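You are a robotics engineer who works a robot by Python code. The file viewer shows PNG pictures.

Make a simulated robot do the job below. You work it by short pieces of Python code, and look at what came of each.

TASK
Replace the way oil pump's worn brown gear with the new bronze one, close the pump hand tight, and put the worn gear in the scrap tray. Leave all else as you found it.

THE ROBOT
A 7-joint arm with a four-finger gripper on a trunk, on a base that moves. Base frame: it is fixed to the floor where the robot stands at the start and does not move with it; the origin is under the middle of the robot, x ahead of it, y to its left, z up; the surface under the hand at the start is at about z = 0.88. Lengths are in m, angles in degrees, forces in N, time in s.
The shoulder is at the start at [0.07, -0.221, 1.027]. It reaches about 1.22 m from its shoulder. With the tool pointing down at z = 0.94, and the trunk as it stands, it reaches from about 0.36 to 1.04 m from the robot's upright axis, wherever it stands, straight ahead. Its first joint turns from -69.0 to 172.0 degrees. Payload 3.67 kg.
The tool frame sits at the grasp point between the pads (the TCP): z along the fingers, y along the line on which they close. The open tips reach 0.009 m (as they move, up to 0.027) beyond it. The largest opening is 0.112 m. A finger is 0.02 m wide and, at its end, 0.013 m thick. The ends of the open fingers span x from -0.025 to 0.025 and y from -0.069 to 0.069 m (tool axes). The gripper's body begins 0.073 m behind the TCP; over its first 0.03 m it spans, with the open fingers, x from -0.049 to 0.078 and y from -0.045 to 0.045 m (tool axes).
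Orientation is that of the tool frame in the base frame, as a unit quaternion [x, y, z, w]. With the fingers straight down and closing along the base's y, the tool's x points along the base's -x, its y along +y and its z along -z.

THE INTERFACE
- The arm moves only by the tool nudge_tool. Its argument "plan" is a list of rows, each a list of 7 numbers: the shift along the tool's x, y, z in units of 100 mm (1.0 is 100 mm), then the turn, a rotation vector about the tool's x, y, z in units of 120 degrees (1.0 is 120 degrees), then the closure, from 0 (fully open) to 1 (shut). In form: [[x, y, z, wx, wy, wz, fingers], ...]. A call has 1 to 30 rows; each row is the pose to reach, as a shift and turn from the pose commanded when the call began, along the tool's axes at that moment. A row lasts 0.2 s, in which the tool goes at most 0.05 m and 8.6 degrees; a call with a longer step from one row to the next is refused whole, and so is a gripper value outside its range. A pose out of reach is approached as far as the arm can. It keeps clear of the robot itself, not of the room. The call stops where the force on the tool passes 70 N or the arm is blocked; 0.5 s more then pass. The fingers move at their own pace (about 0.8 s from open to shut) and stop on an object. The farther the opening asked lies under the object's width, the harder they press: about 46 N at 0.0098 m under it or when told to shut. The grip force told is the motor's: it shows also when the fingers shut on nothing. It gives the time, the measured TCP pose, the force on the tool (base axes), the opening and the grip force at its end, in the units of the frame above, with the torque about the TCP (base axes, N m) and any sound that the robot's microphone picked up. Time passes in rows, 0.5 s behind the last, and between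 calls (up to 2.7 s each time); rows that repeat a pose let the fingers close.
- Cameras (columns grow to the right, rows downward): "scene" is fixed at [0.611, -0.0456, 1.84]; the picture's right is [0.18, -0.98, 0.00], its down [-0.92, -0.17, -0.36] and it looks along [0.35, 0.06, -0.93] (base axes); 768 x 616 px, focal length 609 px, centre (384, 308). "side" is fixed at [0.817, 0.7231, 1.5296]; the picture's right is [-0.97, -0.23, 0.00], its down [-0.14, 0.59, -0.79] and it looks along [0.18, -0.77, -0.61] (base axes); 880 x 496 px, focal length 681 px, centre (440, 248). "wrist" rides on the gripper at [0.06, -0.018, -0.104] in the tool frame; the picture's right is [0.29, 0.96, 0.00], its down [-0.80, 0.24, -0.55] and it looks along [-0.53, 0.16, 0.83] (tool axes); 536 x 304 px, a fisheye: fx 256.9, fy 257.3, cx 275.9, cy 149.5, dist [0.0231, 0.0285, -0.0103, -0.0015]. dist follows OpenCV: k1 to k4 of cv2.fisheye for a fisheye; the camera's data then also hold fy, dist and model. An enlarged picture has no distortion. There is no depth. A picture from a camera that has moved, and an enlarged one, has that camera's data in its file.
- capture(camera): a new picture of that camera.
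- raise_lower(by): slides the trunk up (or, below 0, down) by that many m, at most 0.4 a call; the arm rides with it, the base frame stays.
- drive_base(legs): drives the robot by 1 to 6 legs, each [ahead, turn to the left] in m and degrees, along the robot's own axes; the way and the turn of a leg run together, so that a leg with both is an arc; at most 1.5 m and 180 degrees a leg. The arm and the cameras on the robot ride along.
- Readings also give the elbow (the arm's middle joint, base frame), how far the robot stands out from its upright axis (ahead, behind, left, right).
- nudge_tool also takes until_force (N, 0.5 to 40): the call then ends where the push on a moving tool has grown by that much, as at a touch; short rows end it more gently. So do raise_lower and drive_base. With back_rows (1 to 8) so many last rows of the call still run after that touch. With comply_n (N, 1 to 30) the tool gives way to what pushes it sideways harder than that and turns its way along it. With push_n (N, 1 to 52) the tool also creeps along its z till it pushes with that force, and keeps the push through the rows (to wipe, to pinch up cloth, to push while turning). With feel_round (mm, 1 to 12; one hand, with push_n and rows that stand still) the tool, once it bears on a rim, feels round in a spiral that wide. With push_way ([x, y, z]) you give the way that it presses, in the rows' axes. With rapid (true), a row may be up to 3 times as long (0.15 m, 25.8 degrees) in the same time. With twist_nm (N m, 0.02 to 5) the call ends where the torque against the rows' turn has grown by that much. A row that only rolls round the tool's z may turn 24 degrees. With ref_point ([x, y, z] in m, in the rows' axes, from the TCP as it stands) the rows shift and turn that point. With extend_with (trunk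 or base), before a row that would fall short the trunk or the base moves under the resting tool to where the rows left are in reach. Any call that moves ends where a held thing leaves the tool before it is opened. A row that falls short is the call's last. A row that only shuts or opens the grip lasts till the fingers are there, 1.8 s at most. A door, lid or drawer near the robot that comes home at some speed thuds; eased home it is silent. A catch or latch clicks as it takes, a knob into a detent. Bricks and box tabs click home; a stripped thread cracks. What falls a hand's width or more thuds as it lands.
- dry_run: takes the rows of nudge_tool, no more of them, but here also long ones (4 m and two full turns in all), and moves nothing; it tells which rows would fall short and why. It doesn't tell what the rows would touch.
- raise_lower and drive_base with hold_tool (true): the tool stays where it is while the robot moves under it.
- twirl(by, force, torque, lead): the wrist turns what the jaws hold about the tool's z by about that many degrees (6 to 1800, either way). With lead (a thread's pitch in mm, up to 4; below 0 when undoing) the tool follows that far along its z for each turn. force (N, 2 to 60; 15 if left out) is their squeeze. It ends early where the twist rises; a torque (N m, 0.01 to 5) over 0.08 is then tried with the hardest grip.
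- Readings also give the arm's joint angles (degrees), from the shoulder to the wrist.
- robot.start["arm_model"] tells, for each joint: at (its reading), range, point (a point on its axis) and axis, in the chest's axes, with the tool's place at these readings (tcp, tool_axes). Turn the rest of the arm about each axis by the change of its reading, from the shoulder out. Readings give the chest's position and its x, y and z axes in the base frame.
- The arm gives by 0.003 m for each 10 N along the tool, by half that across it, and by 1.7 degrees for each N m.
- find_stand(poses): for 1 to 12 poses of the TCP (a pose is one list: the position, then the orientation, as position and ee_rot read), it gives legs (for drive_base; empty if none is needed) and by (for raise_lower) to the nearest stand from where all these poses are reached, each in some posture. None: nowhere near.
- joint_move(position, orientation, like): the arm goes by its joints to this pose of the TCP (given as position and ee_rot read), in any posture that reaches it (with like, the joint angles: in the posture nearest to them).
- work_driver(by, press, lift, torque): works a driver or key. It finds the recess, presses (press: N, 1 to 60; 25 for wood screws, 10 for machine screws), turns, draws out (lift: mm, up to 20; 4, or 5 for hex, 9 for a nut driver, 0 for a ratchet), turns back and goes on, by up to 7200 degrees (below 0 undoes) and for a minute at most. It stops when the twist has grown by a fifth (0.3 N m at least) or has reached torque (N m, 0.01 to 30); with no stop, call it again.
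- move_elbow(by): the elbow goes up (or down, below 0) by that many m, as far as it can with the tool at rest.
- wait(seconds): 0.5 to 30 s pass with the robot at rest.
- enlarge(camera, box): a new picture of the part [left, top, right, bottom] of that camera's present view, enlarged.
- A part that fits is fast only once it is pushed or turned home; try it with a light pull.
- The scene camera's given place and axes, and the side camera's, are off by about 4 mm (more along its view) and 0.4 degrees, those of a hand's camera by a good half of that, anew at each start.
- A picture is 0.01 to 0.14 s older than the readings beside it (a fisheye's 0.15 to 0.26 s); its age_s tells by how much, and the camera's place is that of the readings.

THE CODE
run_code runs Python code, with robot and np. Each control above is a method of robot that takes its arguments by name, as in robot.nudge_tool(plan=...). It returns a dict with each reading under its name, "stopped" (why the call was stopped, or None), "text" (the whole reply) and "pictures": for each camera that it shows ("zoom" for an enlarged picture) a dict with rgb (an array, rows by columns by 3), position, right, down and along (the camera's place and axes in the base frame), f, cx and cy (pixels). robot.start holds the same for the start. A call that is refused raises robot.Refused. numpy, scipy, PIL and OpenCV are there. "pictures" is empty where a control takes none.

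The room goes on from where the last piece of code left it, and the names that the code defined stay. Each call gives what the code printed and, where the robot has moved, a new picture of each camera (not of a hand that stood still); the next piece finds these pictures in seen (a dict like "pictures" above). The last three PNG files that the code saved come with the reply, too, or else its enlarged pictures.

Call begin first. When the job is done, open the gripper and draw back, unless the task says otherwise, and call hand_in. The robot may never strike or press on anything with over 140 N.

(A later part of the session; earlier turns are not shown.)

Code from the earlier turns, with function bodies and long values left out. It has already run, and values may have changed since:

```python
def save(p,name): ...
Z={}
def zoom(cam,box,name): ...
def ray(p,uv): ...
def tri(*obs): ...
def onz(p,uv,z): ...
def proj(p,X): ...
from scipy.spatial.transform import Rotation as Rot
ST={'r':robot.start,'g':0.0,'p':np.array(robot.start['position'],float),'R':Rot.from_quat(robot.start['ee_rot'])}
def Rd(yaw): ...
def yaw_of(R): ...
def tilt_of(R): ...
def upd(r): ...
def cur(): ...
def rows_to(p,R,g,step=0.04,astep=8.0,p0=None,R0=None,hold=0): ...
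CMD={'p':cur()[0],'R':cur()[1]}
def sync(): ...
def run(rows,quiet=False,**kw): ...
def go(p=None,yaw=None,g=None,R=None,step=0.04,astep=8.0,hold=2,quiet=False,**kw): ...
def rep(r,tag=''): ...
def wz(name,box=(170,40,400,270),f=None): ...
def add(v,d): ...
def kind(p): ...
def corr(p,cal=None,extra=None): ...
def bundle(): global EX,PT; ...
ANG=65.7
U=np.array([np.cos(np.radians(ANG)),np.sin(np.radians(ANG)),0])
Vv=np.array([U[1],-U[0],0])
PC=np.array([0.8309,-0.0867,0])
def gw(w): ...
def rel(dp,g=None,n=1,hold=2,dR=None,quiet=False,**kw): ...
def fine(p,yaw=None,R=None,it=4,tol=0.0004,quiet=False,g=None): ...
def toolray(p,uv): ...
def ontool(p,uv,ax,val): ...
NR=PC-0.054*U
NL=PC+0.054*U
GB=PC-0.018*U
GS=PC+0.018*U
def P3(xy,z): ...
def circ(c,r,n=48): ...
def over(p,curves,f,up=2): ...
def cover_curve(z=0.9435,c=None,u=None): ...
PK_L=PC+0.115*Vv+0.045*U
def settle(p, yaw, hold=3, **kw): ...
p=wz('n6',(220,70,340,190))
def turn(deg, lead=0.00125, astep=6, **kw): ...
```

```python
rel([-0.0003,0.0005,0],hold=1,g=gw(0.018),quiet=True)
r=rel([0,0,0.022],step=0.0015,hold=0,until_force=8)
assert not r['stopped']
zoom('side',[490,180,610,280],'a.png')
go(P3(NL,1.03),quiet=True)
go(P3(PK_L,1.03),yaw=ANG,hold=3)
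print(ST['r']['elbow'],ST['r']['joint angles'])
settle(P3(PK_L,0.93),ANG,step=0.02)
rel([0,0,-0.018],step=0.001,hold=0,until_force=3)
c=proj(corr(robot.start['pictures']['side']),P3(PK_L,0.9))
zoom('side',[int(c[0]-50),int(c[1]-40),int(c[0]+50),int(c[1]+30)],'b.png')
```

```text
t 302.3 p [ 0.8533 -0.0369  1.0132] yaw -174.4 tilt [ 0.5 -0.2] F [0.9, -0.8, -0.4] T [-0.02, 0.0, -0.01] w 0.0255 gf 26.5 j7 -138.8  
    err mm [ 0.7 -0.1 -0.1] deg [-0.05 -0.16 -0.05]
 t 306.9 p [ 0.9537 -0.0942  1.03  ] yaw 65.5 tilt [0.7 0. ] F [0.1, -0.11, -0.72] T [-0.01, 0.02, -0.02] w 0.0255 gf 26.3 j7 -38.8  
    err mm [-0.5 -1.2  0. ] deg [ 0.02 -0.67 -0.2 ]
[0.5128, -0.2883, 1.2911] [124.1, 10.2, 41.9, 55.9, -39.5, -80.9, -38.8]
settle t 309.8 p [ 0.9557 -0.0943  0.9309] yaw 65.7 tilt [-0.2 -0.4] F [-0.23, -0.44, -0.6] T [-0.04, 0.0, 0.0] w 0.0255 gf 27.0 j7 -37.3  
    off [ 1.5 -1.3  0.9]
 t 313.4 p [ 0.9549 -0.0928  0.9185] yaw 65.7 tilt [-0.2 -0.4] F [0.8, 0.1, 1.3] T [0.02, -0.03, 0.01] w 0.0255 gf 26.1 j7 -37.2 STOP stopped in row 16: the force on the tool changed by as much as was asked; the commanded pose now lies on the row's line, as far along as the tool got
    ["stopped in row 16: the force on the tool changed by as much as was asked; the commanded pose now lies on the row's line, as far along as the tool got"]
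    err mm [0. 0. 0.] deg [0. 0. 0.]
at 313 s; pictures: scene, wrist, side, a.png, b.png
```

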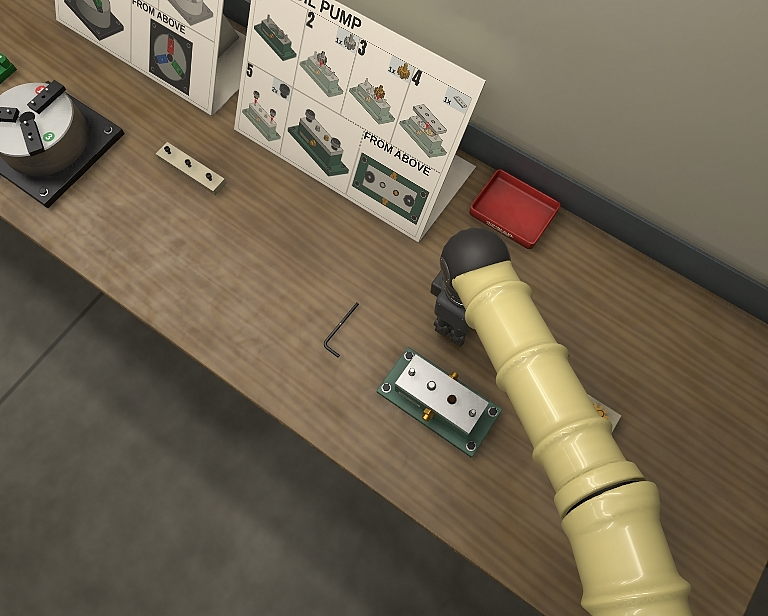

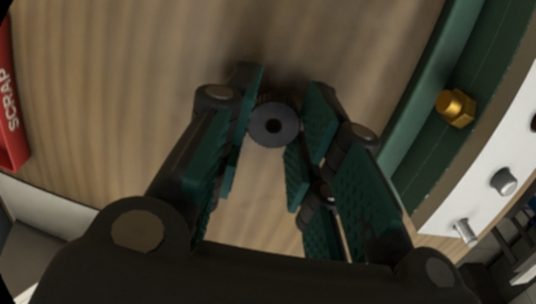

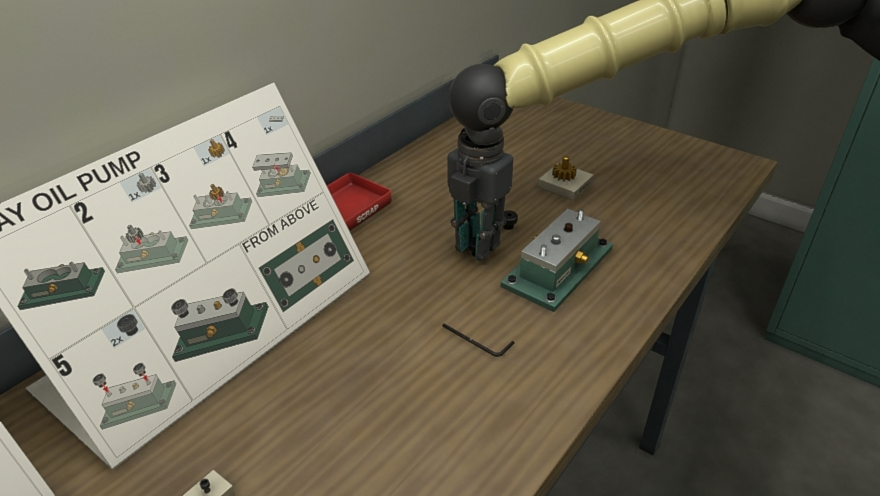

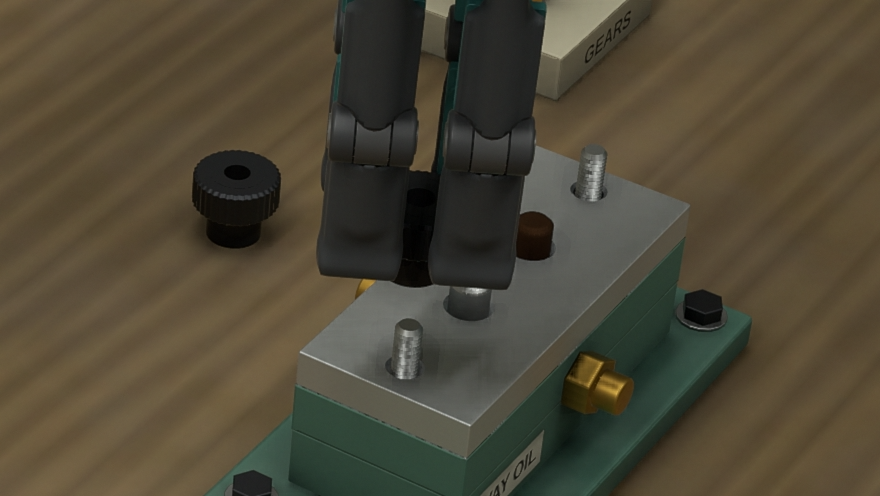

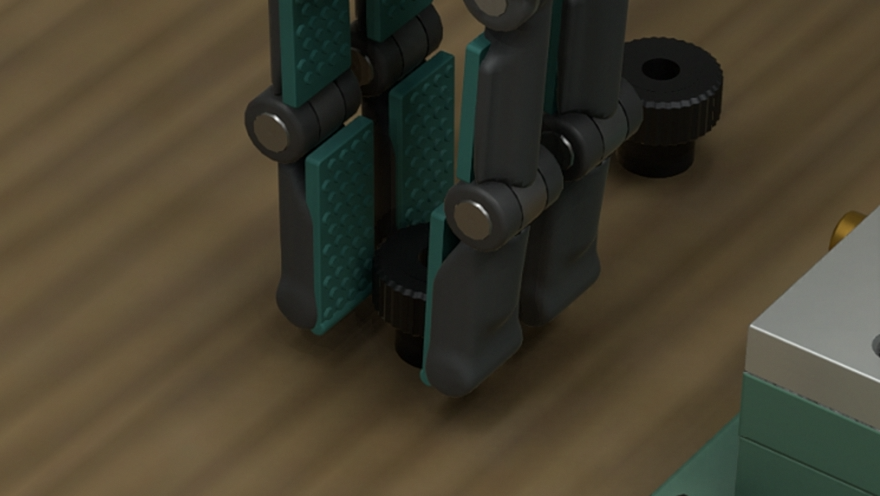

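```python
PK_L_pose=cur()[0].copy()
rel([0,0,0],g=gw(0.024),hold=3,quiet=True)
rel([0,0,0],g=gw(0.042),hold=4)
go(P3(PK_L,1.02),step=0.02,quiet=True)
go(P3(PC,1.02),g=gw(0.075),quiet=True)
r=upd(robot.move_elbow(by=0.12)); rep(r); print(r['elbow'],r['joint angles']); sync()
settle(P3(PC,1.0),ANG)
p=wz('c1',(170,10,400,220))
over(p,[cover_curve(),circ(P3(GB,0.9524),0.005),circ(P3(GS,0.9524),0.005),circ(P3(NR,0.9605),0.003),circ(P3(NL,0.9605),0.003)],'a.png')
q=zoom('side',[490,190,610,280],'b.png')
over(q,[cover_curve(),cover_curve(0.9315),circ(P3(NR,0.9605),0.003),circ(P3(NL,0.9605),0.003)],'b.png',up=1)
```

```text
t 315.8 p [ 0.9533 -0.0924  0.9184] yaw 65.7 tilt [-0.2 -0.4] F [-0.25, 0.01, 0.34] T [0.0, 0.01, 0.0] w 0.0426 gf 0.1 j7 -37.1  
    err mm [-1.6  0.4 -0.1] deg [0. 0. 0.]
 t 320.6 p [ 0.8291 -0.0846  1.0191] yaw 65.7 tilt [-0.3 -0.2] F [-0.1, 0.5, -0.3] T [-0.01, 0.04, 0.02] w 0.0753 gf 0.0 j7 -44.9  
    ['out of reach, approached as far as the arm can: row 1']
[0.4096, -0.2357, 1.4205] [143.3, 2.6, 19.1, 82.4, -15.0, -64.0, -44.9]
settle t 322.4 p [ 0.8306 -0.0873  1.0007] yaw 65.6 tilt [0.1 0.3] F [0.29, -0.04, 0.26] T [-0.03, -0.02, -0.01] w 0.0753 gf 0.0 j7 -44.8  
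    off [-0.3 -0.6  0.7]
at 322 s; pictures: scene, wrist, side, a.png, b.png
```

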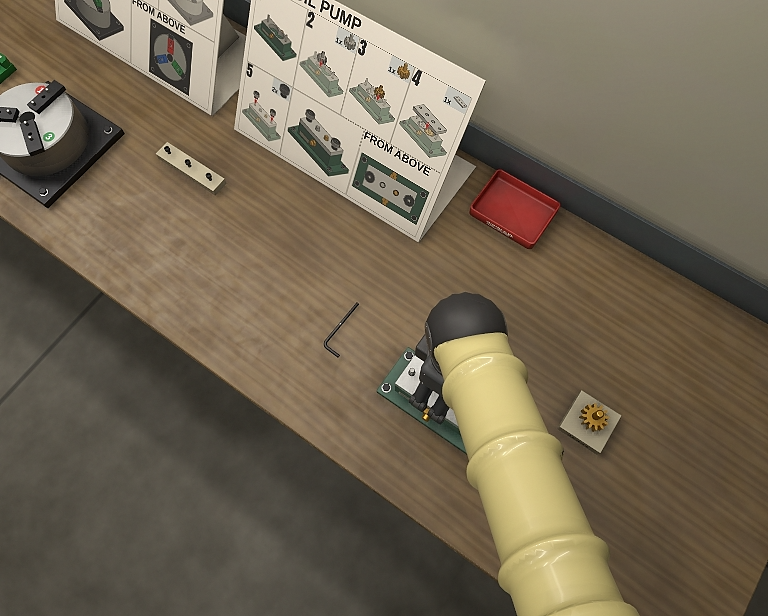

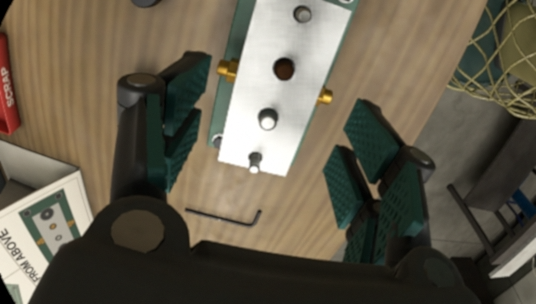

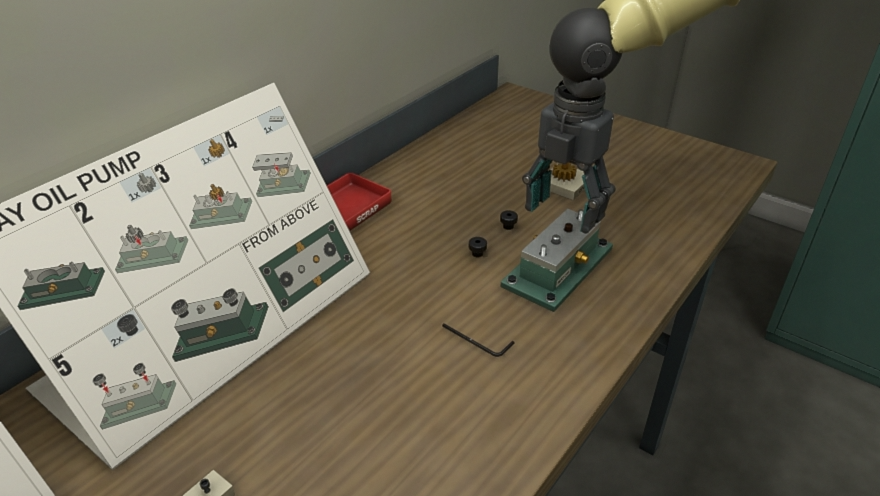

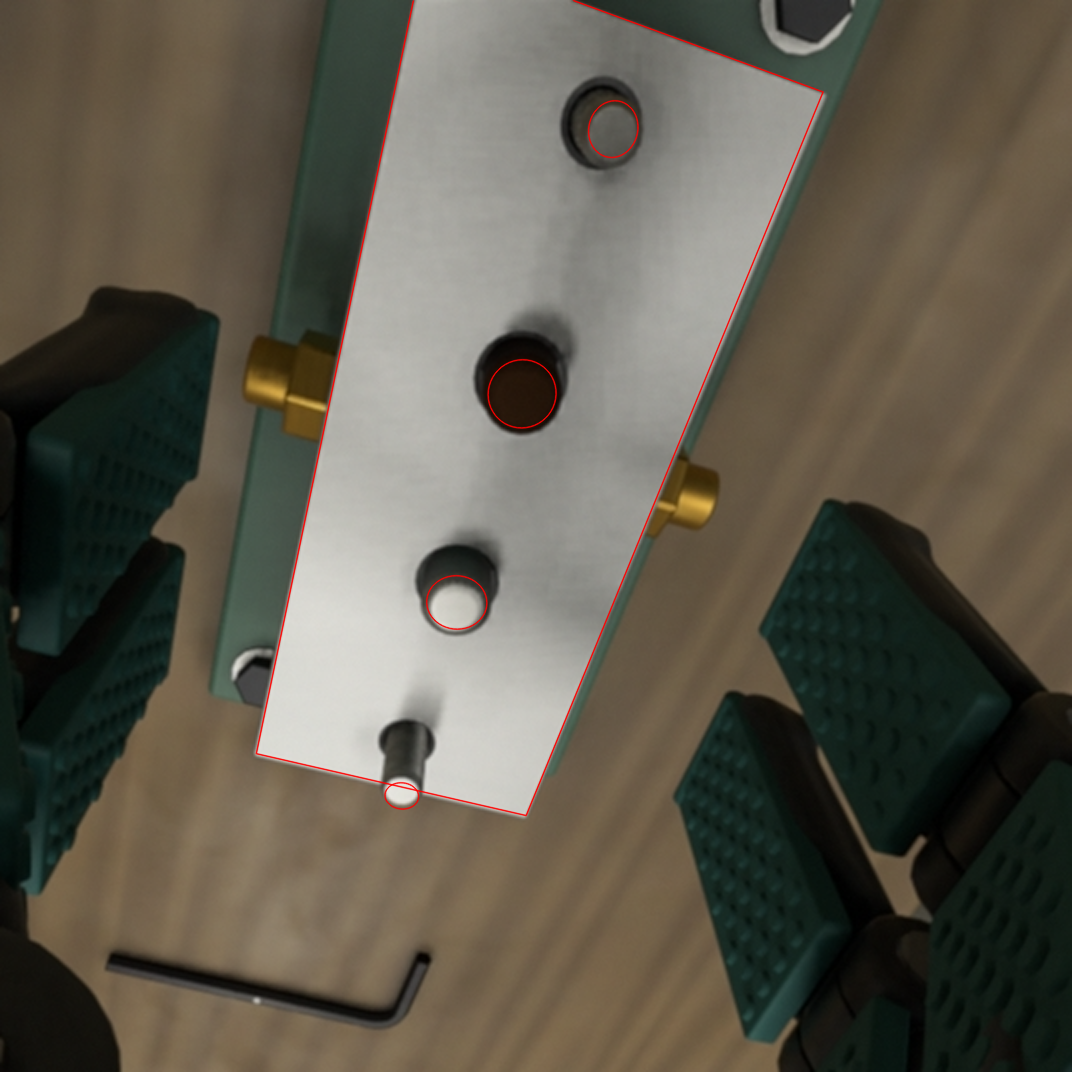

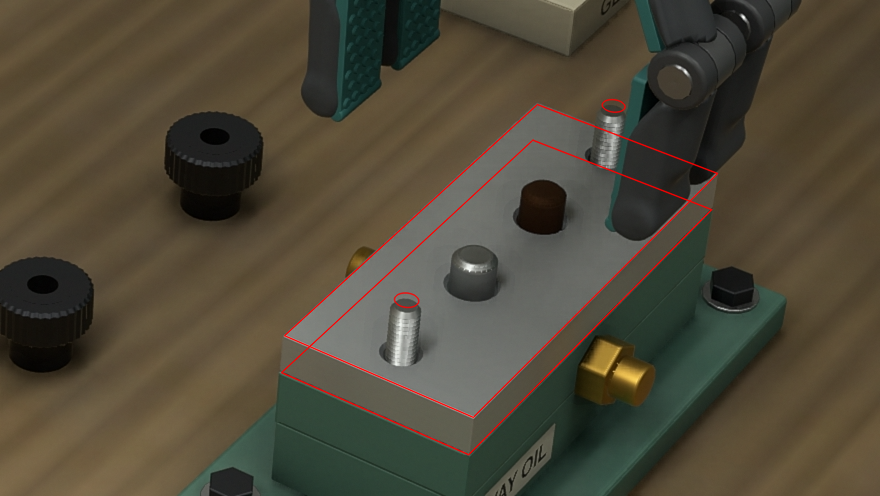

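```python
go(P3(PC,0.957),yaw=ANG,g=gw(0.07),step=0.008,hold=3)
rel([0,0,0],g=gw(0.060),hold=4)
rel([0,0,0],g=gw(0.051),hold=5)
p=wz('c2',(170,10,400,240))
over(p,[cover_curve(),circ(P3(GB,0.9524),0.005),circ(P3(GS,0.9524),0.005),circ(P3(NR,0.9595),0.003),circ(P3(NL,0.9595),0.003)],'a.png')
q=zoom('side',[490,190,610,280],'b.png')
```

```text
t 324.3 p [ 0.8309 -0.0891  0.9587] yaw 65.6 tilt [0.1 0.3] F [-0.22, 0.03, -0.16] T [-0.01, 0.0, -0.03] w 0.0704 gf 0.1 j7 -44.4  
    err mm [ 0.  -2.4  1.7] deg [ 0.32 -0.07 -0.1 ]
 t 325.7 p [ 0.8311 -0.0894  0.9584] yaw 65.6 tilt [0.1 0.3] F [-0.34, 0.12, 0.18] T [-0.01, 0.0, -0.02] w 0.0604 gf 0.0 j7 -44.5  
    err mm [ 0.2 -2.7  1.4] deg [ 0.32 -0.07 -0.1 ]
 t 327.3 p [ 0.8291 -0.0876  0.9593] yaw 65.7 tilt [0.  0.4] F [-3.64, 1.26, 0.31] T [0.15, 0.01, 0.02] w 0.0558 gf 20.7 j7 -44.5  
    err mm [-1.8 -0.9  2.3] deg [ 0.41 -0.01 -0.04]
at 327 s; pictures: scene, wrist, side, a.png, b.png
```

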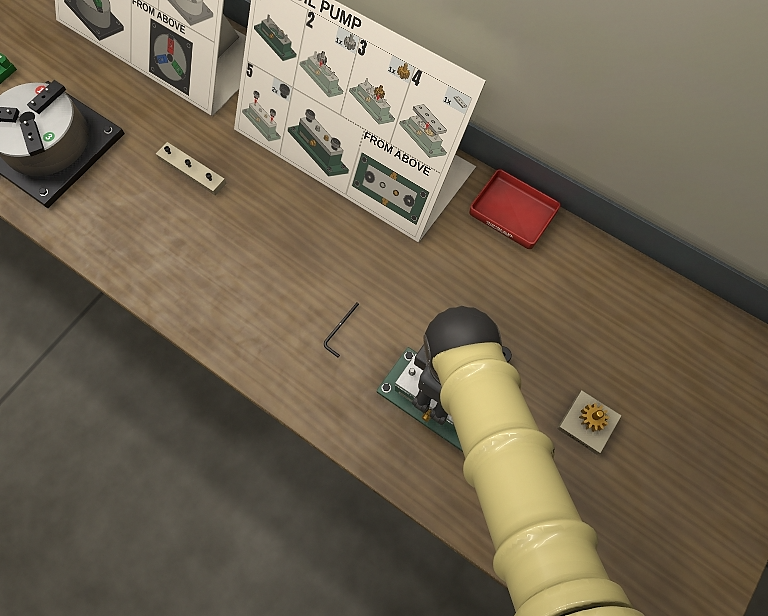

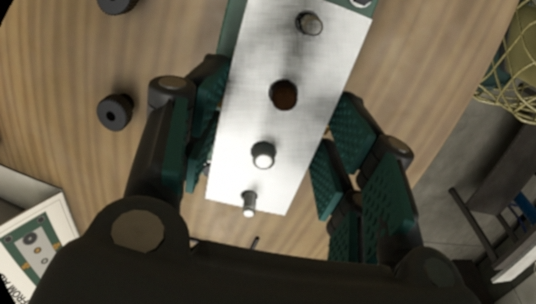

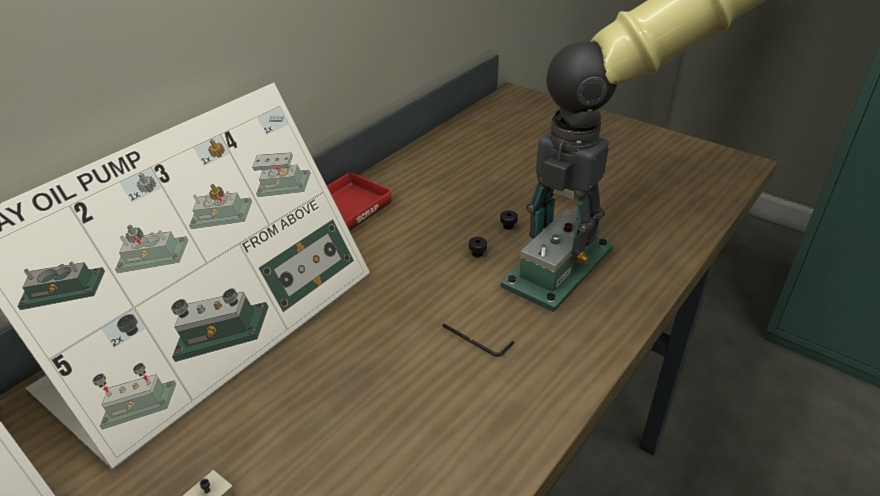

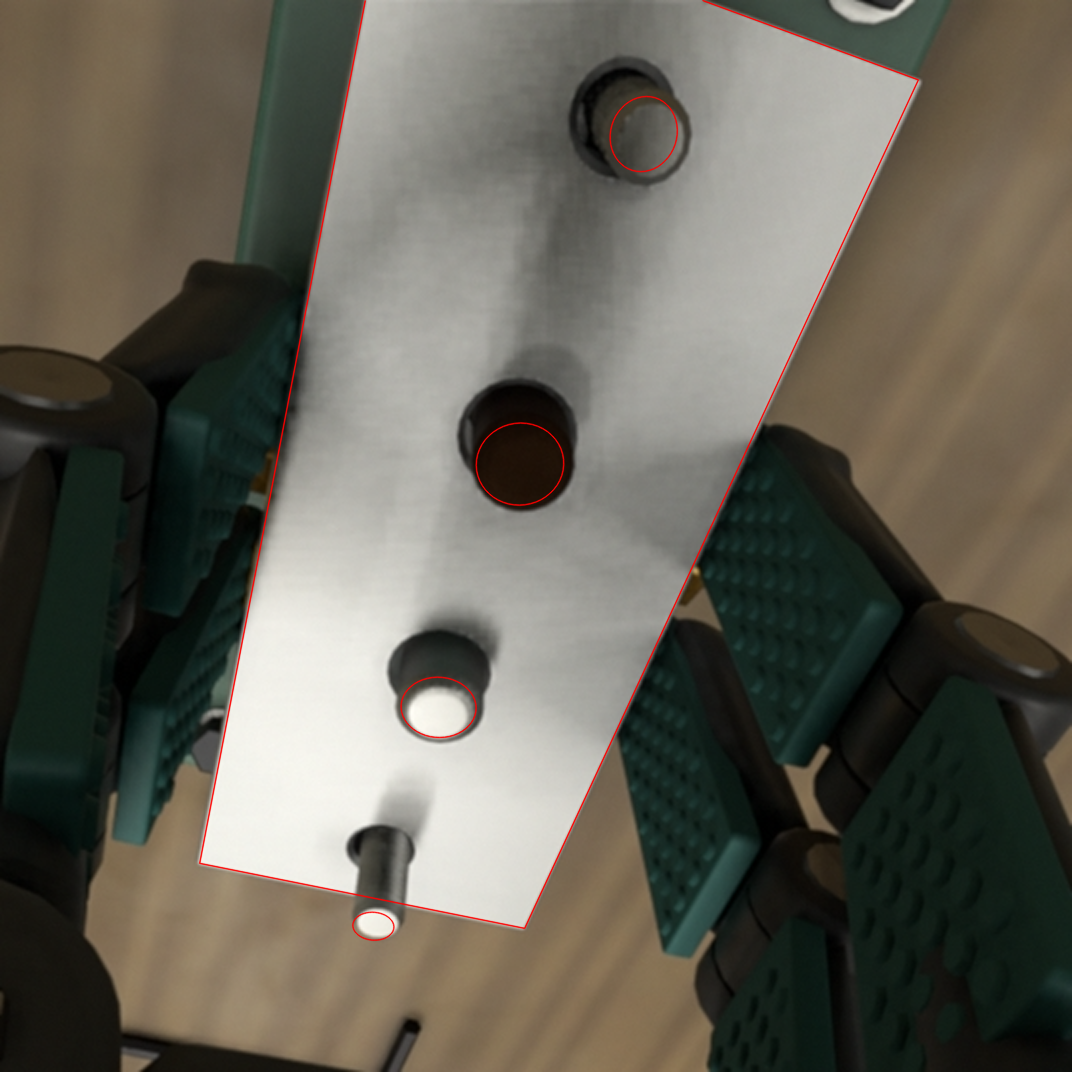

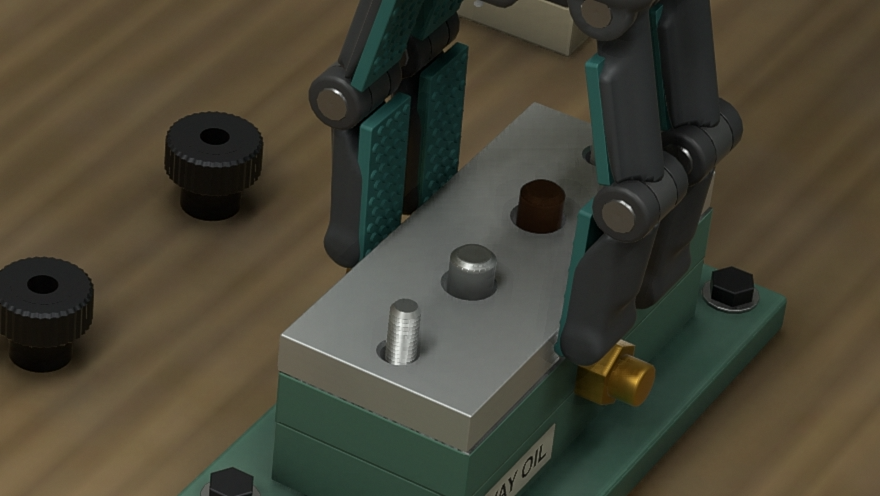

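```python
rel(-0.0015*Vv,hold=3)
rel([0,0,0],g=gw(0.061),hold=3,quiet=True)
rel(np.array([0,0,-0.0015])+0.0012*U,hold=2,quiet=True)
rel([0,0,0],g=gw(0.048),hold=5)
p=wz('c3',(170,10,400,240),'a.png')
COV_pose=cur()
r=rel([0,0,0.010],step=0.001,hold=0,until_force=10)
q=zoom('side',[490,180,610,280],'b.png')
```

```text
t 328.2 p [ 0.8289 -0.0876  0.9593] yaw 65.7 tilt [0.  0.4] F [-1.38, 0.99, 0.72] T [0.2, 0.01, 0.02] w 0.0558 gf 21.4 j7 -44.5  
    err mm [-0.6 -1.5  2.3] deg [ 0.41 -0.01 -0.04]
 t 332.1 p [ 0.8299 -0.0868  0.9574] yaw 65.5 tilt [-0.1  0.5] F [-1.03, 0.18, 0.72] T [-0.12, 0.01, -0.03] w 0.0562 gf 36.2 j7 -44.5  
    err mm [-0.1 -1.8  1.9] deg [ 0.51  0.06 -0.2 ]
 t 334.6 p [ 0.8301 -0.0875  0.9639] yaw 65.7 tilt [0.  0.4] F [-0.9, -0.7, -2.8] T [-0.02, -0.05, 0.0] w 0.0562 gf 35.9 j7 -44.5  
    err mm [ 0.1 -2.5 -1.6] deg [ 0.41 -0.01 -0.04]
at 335 s; pictures: scene, wrist, side, a.png, b.png
```

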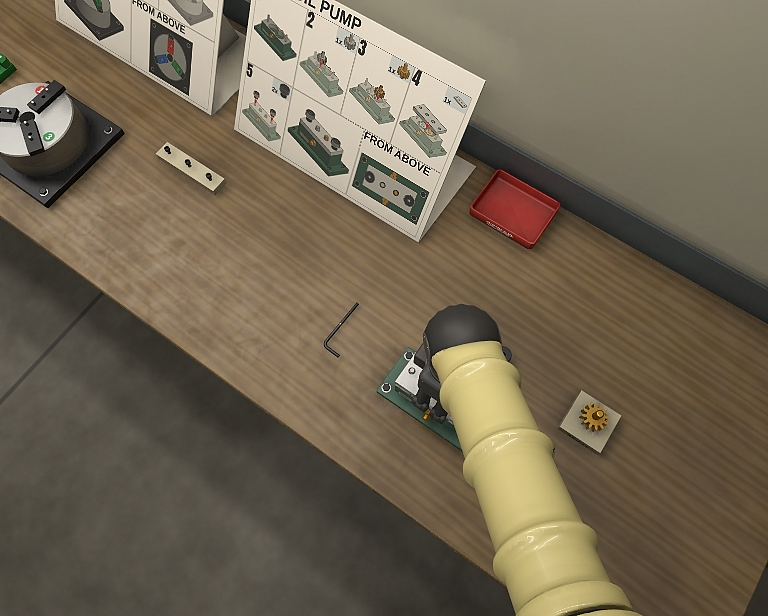

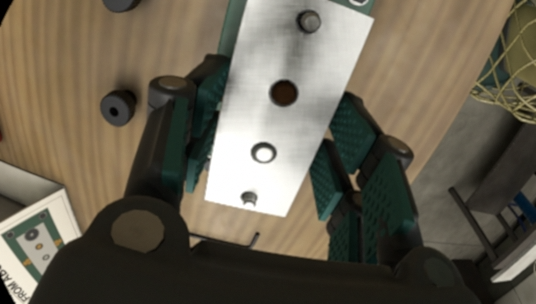

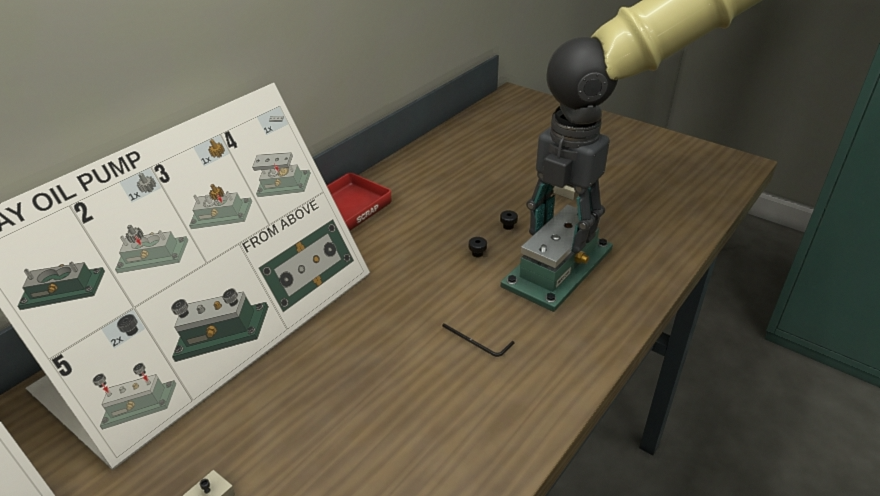

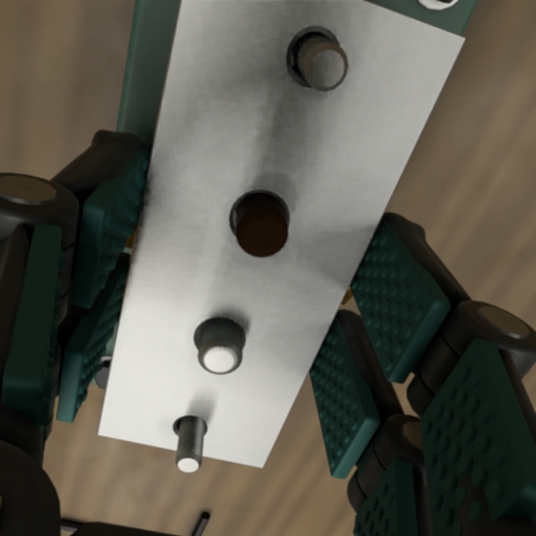

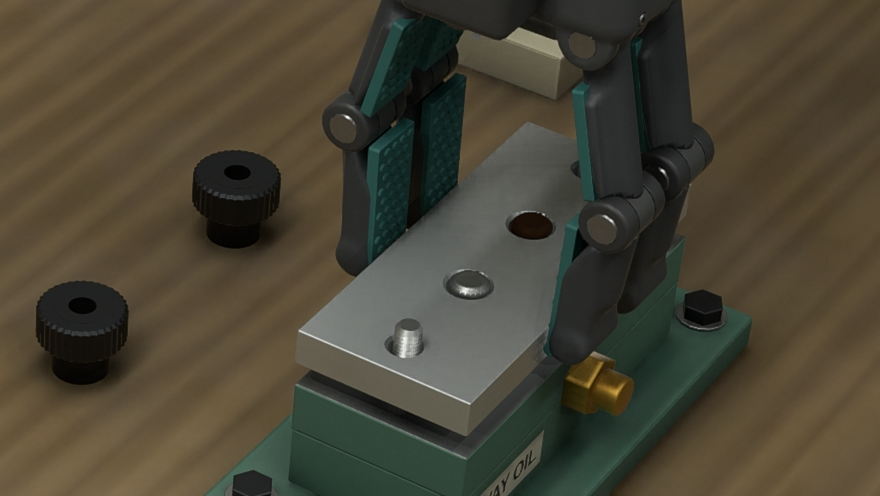

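```python
rel(-0.0004*Vv,hold=1,quiet=True)
r=rel([0,0,0.012],step=0.001,hold=0,until_force=8); wz('cref1',(170,10,400,240),'a.png')
assert not r['stopped']
r=rel([0,0,0.012],step=0.001,hold=0,until_force=8); wz('cref2',(170,10,400,240),'b.png'); COV_up=cur()
Z['cref2s']=zoom('side',[490,170,610,280],'c.png')
```

```text
t 338.2 p [ 0.8287 -0.0862  0.9761] yaw 65.8 tilt [0.2 0.4] F [-0.4, 0.2, -1.8] T [-0.02, 0.0, -0.01] w 0.0562 gf 36.0 j7 -44.6  
    err mm [-1.  -1.4 -1.4] deg [ 0.38 -0.16  0.06]
 t 341.1 p [ 0.8301 -0.0873  0.9893] yaw 65.8 tilt [0.2 0.4] F [-1.2, 0.3, -1.8] T [0.02, 0.01, -0.03] w 0.0562 gf 36.3 j7 -44.7  
    err mm [ 0.4 -2.5 -0.2] deg [ 0.38 -0.16  0.06]
at 341 s; pictures: scene, wrist, side, a.png, b.png, c.png
```

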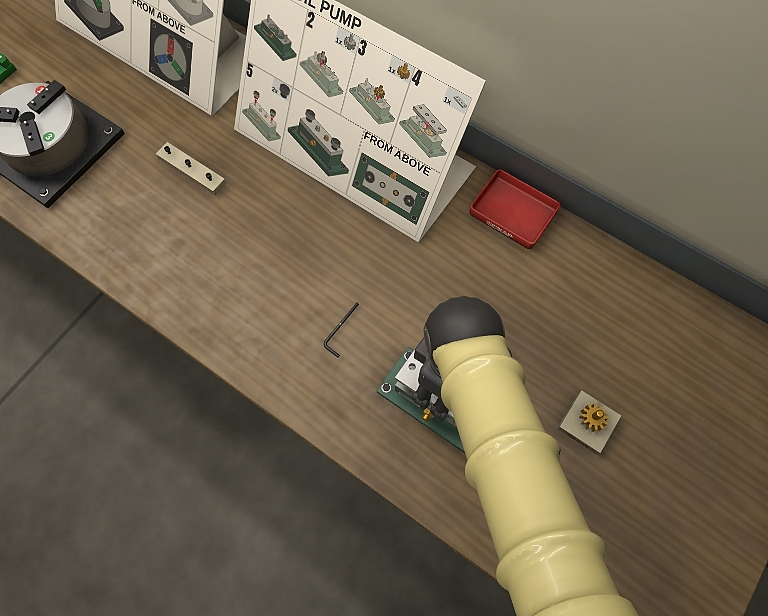

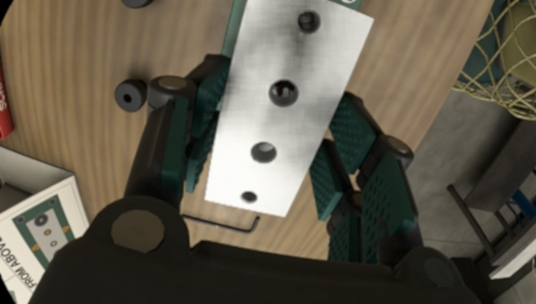

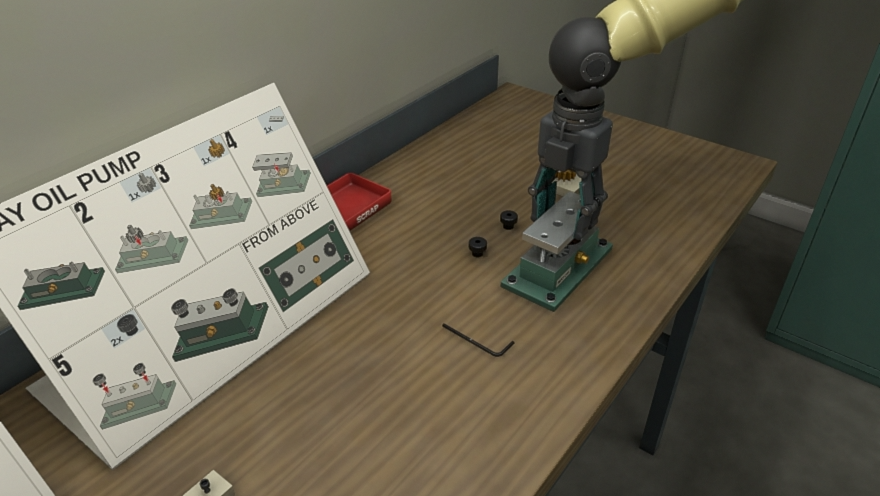

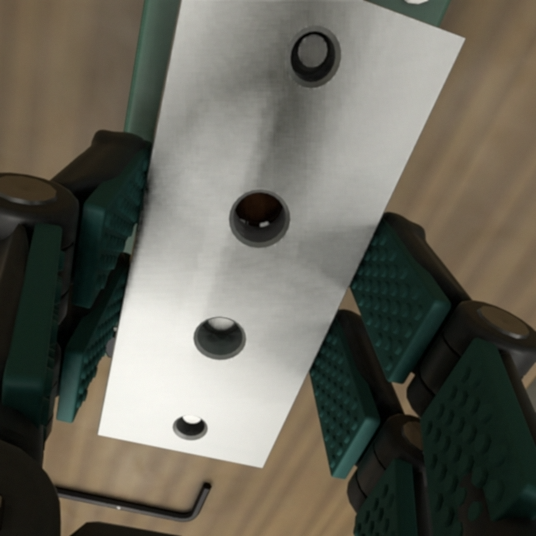

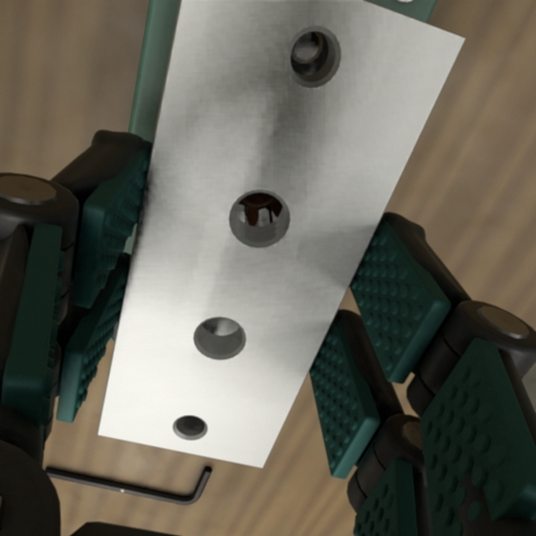

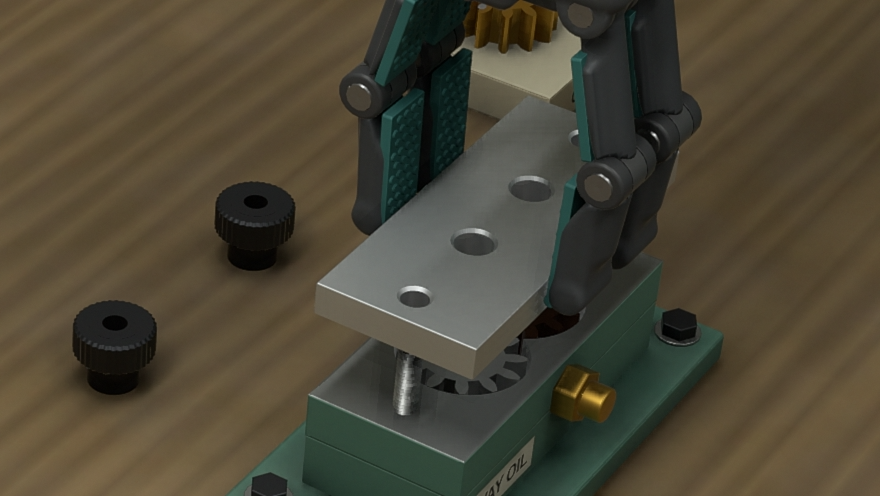

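```python
PK_C=PC-0.215*U-0.025*Vv; print(PK_C)
rel([0,0,0.025],step=0.01,quiet=True)
sync()
Rc=CMD['R']
go(P3(PK_C,1.012),R=Rc,step=0.025,hold=3)
go(P3(PK_C,0.922),R=Rc,step=0.015,hold=4)
rel([0,0,-0.02],step=0.001,hold=0,until_force=4)
c=proj(corr(robot.start['pictures']['side']),P3(PK_C,0.9))
zoom('side',[int(c[0]-60),int(c[1]-50),int(c[0]+60),int(c[1]+40)],'b.png')
```

```text
[ 0.7196 -0.2724  0.    ]
 t 344.8 p [ 0.7184 -0.2743  1.0118] yaw 65.8 tilt [0.2 0.4] F [-0.17, -0.4, -1.95] T [0.02, 0.0, 0.0] w 0.0562 gf 35.9 j7 -51.7  
    err mm [-1.2 -1.9 -0.2] deg [-0.03 -0.16 -0.  ]
 t 346.9 p [ 0.7199 -0.2738  0.9228] yaw 65.8 tilt [0.2 0.4] F [0.22, 0.02, -2.44] T [0.02, 0.0, 0.0] w 0.0562 gf 36.0 j7 -50.5  
    err mm [ 0.3 -1.4  0.8] deg [-0.03 -0.16 -0.  ]
 t 351.1 p [ 0.72   -0.2715  0.9088] yaw 65.8 tilt [0.1 0.3] F [0.1, -0.5, -0.9] T [-0.05, 0.06, -0.01] w 0.0562 gf 36.2 j7 -50.3 STOP stopped in row 18: the force on the tool changed by as much as was asked; the commanded pose now lies on the row's line, as far along as the tool got
    ["stopped in row 18: the force on the tool changed by as much as was asked; the commanded pose now lies on the row's line, as far along as the tool got"]
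    err mm [0. 0. 0.] deg [0. 0. 0.]
at 351 s; pictures: scene, wrist, side, b.png
```

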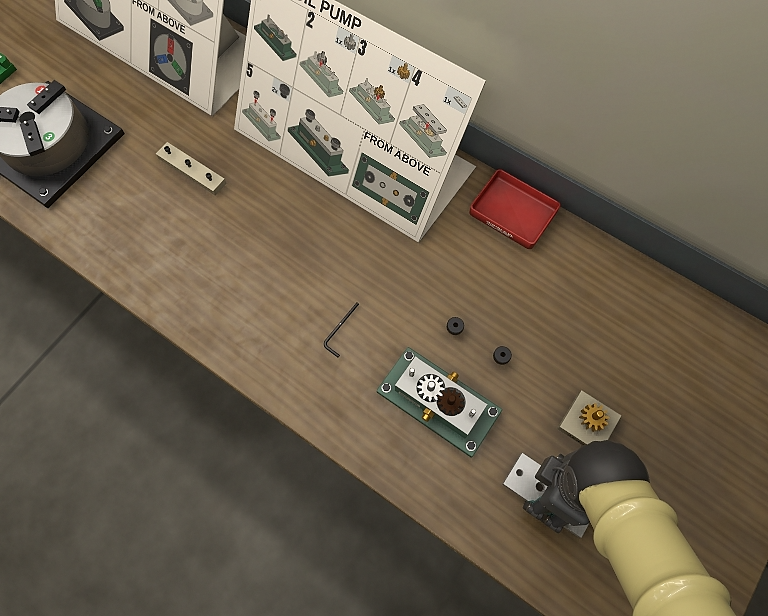

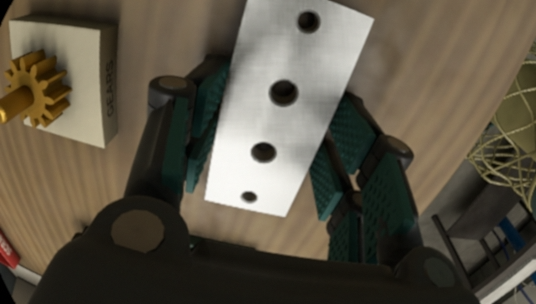

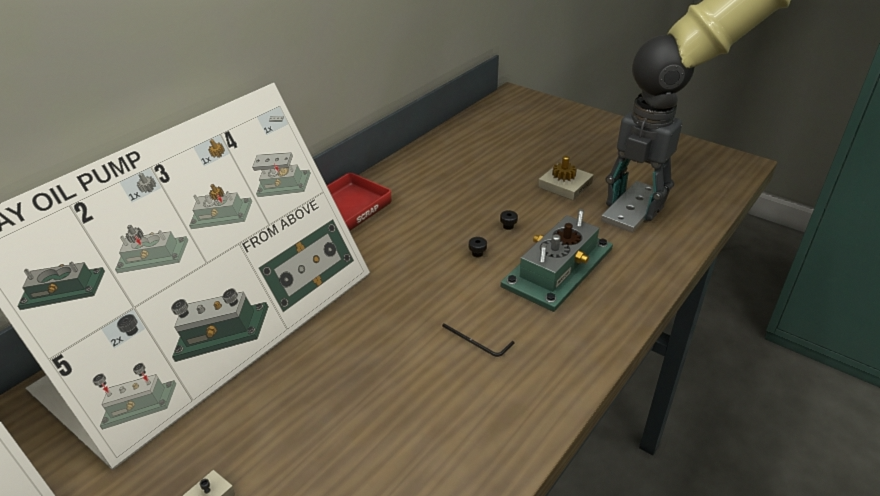

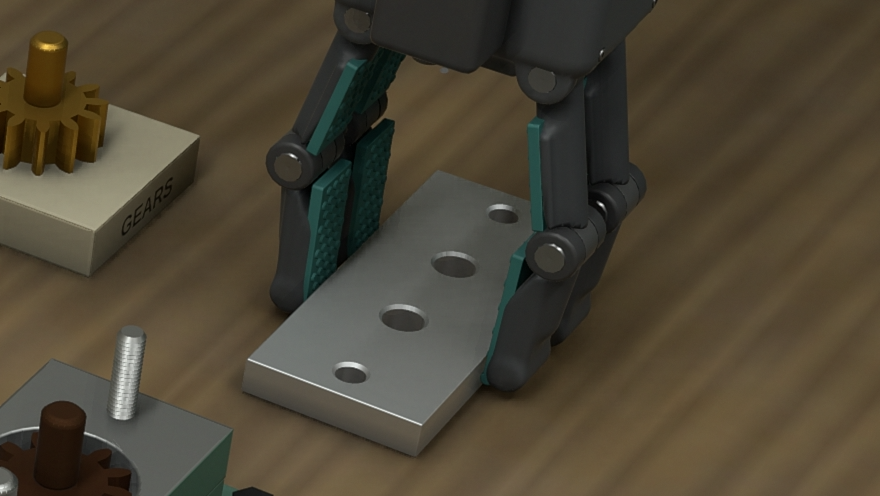

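```python
PK_C_pose=cur()
rel([0,0,0],g=gw(0.054),hold=3,quiet=True)
rel([0,0,0],g=gw(0.072),hold=4)
wz('cpark',(170,10,400,240))
rel([0,0,0.10],step=0.02,quiet=True)
Z['open_s']=zoom('scene',[395,360,490,440],'a.png')
Z['open_d']=zoom('side',[510,200,610,280],'b.png')
settle(P3(GB,1.0),ANG,g=gw(0.06))
p=wz('g1',(210,30,350,170),'c.png')
```

```text
t 353.4 p [ 0.7195 -0.2733  0.91  ] yaw 65.8 tilt [0.2 0.4] F [0.05, -0.16, -0.43] T [0.02, 0.02, 0.01] w 0.0718 gf 0.1 j7 -50.3  
    err mm [-0.5 -1.8  1.2] deg [ 0.06 -0.1  -0.  ]
settle t 358.3 p [ 0.8221 -0.1052  0.9996] yaw 65.7 tilt [-0.3  0.3] F [-0.37, 0.27, -0.02] T [-0.01, -0.01, -0.02] w 0.06 gf 0.1 j7 -45.6  
    off [-1.4 -2.1 -0.4]
at 358 s; pictures: scene, wrist, side, a.png, b.png, c.png
```

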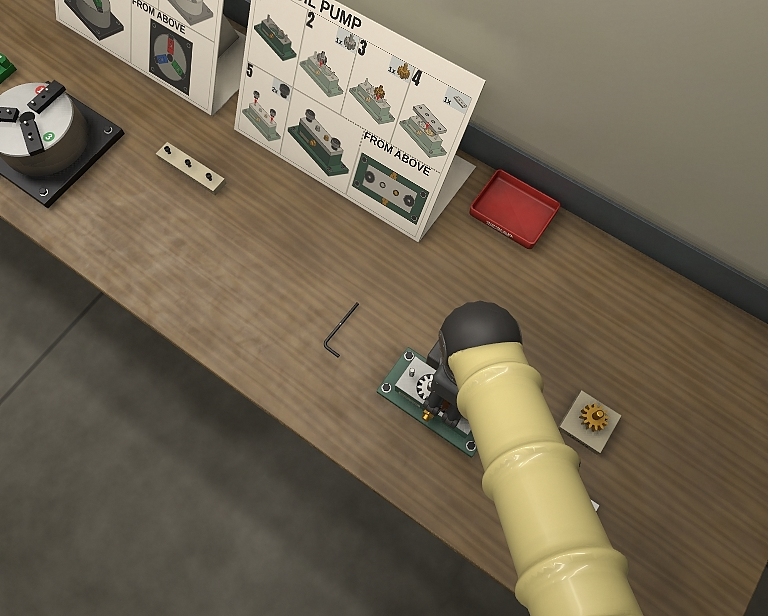

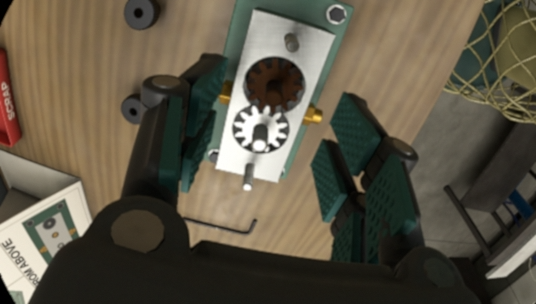

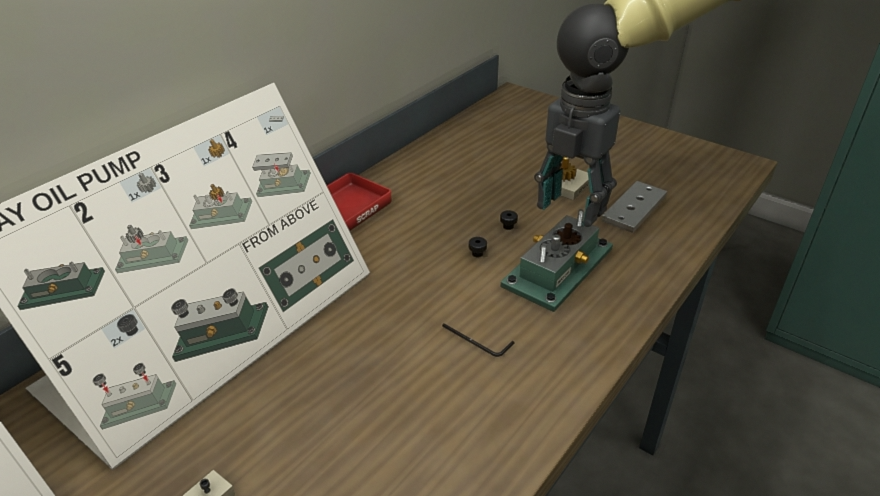

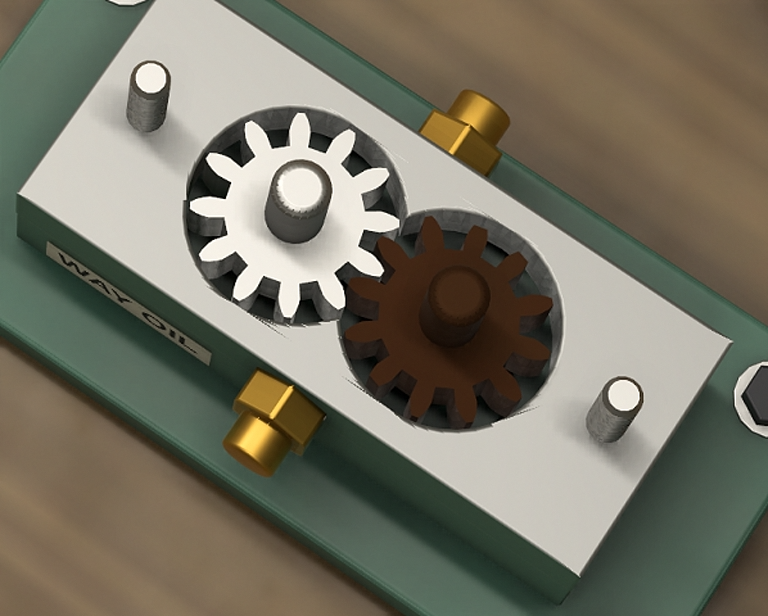

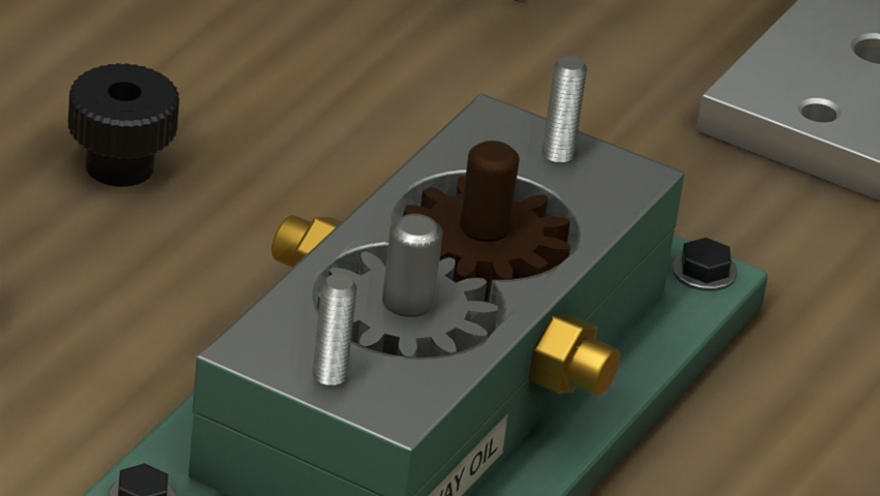

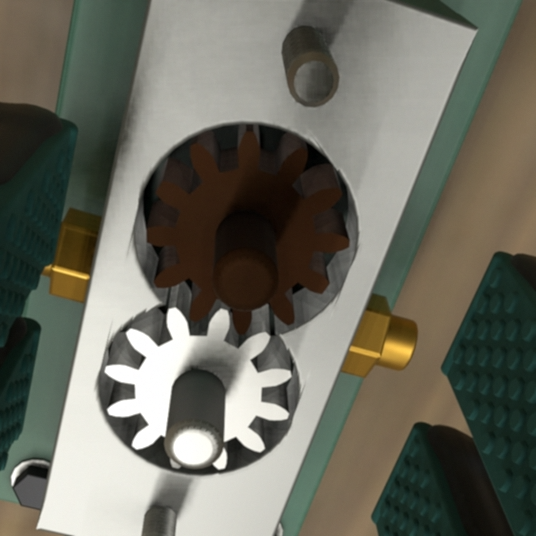

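```python
rel([0.0008,0.0012,0],g=gw(0.025),hold=3)
sync0=None
CMD['p']=(CMD['p']+cur()[0])/2; CMD['R']=cur()[1]
go(P3(GB,0.975),yaw=ANG,step=0.008,hold=3)
go(P3(GB,0.9575),step=0.004,hold=3)
p=wz('g2',(210,50,350,190))
over(p,[circ(P3(GB,0.9524),0.005),circ(P3(GS,0.9524),0.005),circ(P3(NR,0.9595),0.003),cover_curve(0.9315)],'a.png')
for w in [0.013,0.009,0.005]:
    rel([0,0,0],g=gw(w),hold=4)
p=wz('g3',(210,50,350,190),'b.png')
zoom('side',[520,190,620,270],'c.png')
```

```text
t 359.3 p [ 0.8228 -0.1023  1.0014] yaw 65.7 tilt [-0.3  0.3] F [-0.09, 0.03, 0.01] T [-0.01, 0.01, 0.01] w 0.0245 gf 0.0 j7 -45.6  
    err mm [-1.5 -0.4  1.4] deg [ 0.32  0.35 -0.04]
 t 360.8 p [ 0.8222 -0.1039  0.9752] yaw 65.7 tilt [ 0.3 -0.1] F [0.41, -0.25, 0.17] T [0.04, 0.01, 0.01] w 0.0245 gf 0.0 j7 -45.2  
    err mm [-1.3 -0.8  0.2] deg [-0.07 -0.32 -0.04]
 t 362.5 p [ 0.8225 -0.1028  0.9579] yaw 65.7 tilt [ 0.3 -0.1] F [0.29, -0.08, 0.29] T [-0.02, 0.0, -0.01] w 0.0245 gf 0.0 j7 -45.0  
    err mm [-1.   0.3  0.4] deg [-0.07 -0.32 -0.04]
 t 363.9 p [ 0.8215 -0.1027  0.9582] yaw 65.7 tilt [ 0.3 -0.1] F [0.05, -0.16, 0.05] T [0.02, -0.02, -0.01] w 0.0127 gf 0.0 j7 -45.0  
    err mm [-2.   0.4  0.7] deg [-0.07 -0.32 -0.04]
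 t 365.3 p [ 0.8218 -0.1028  0.9579] yaw 65.7 tilt [ 0.3 -0.1] F [0.39, 0.5, 0.08] T [0.05, 0.0, 0.03] w 0.0079 gf 0.9 j7 -45.0  
    err mm [-1.7  0.3  0.4] deg [-0.07 -0.32 -0.04]
 t 366.7 p [ 0.822  -0.1041  0.9589] yaw 65.8 tilt [0.2 0.1] F [0.4, 1.57, 0.14] T [0.11, -0.04, 0.02] w 0.0051 gf 25.6 j7 -45.1  
    err mm [-1.5 -1.   1.4] deg [ 0.12 -0.19  0.06]
at 367 s; pictures: scene, wrist, side, a.png, b.png, c.png
```

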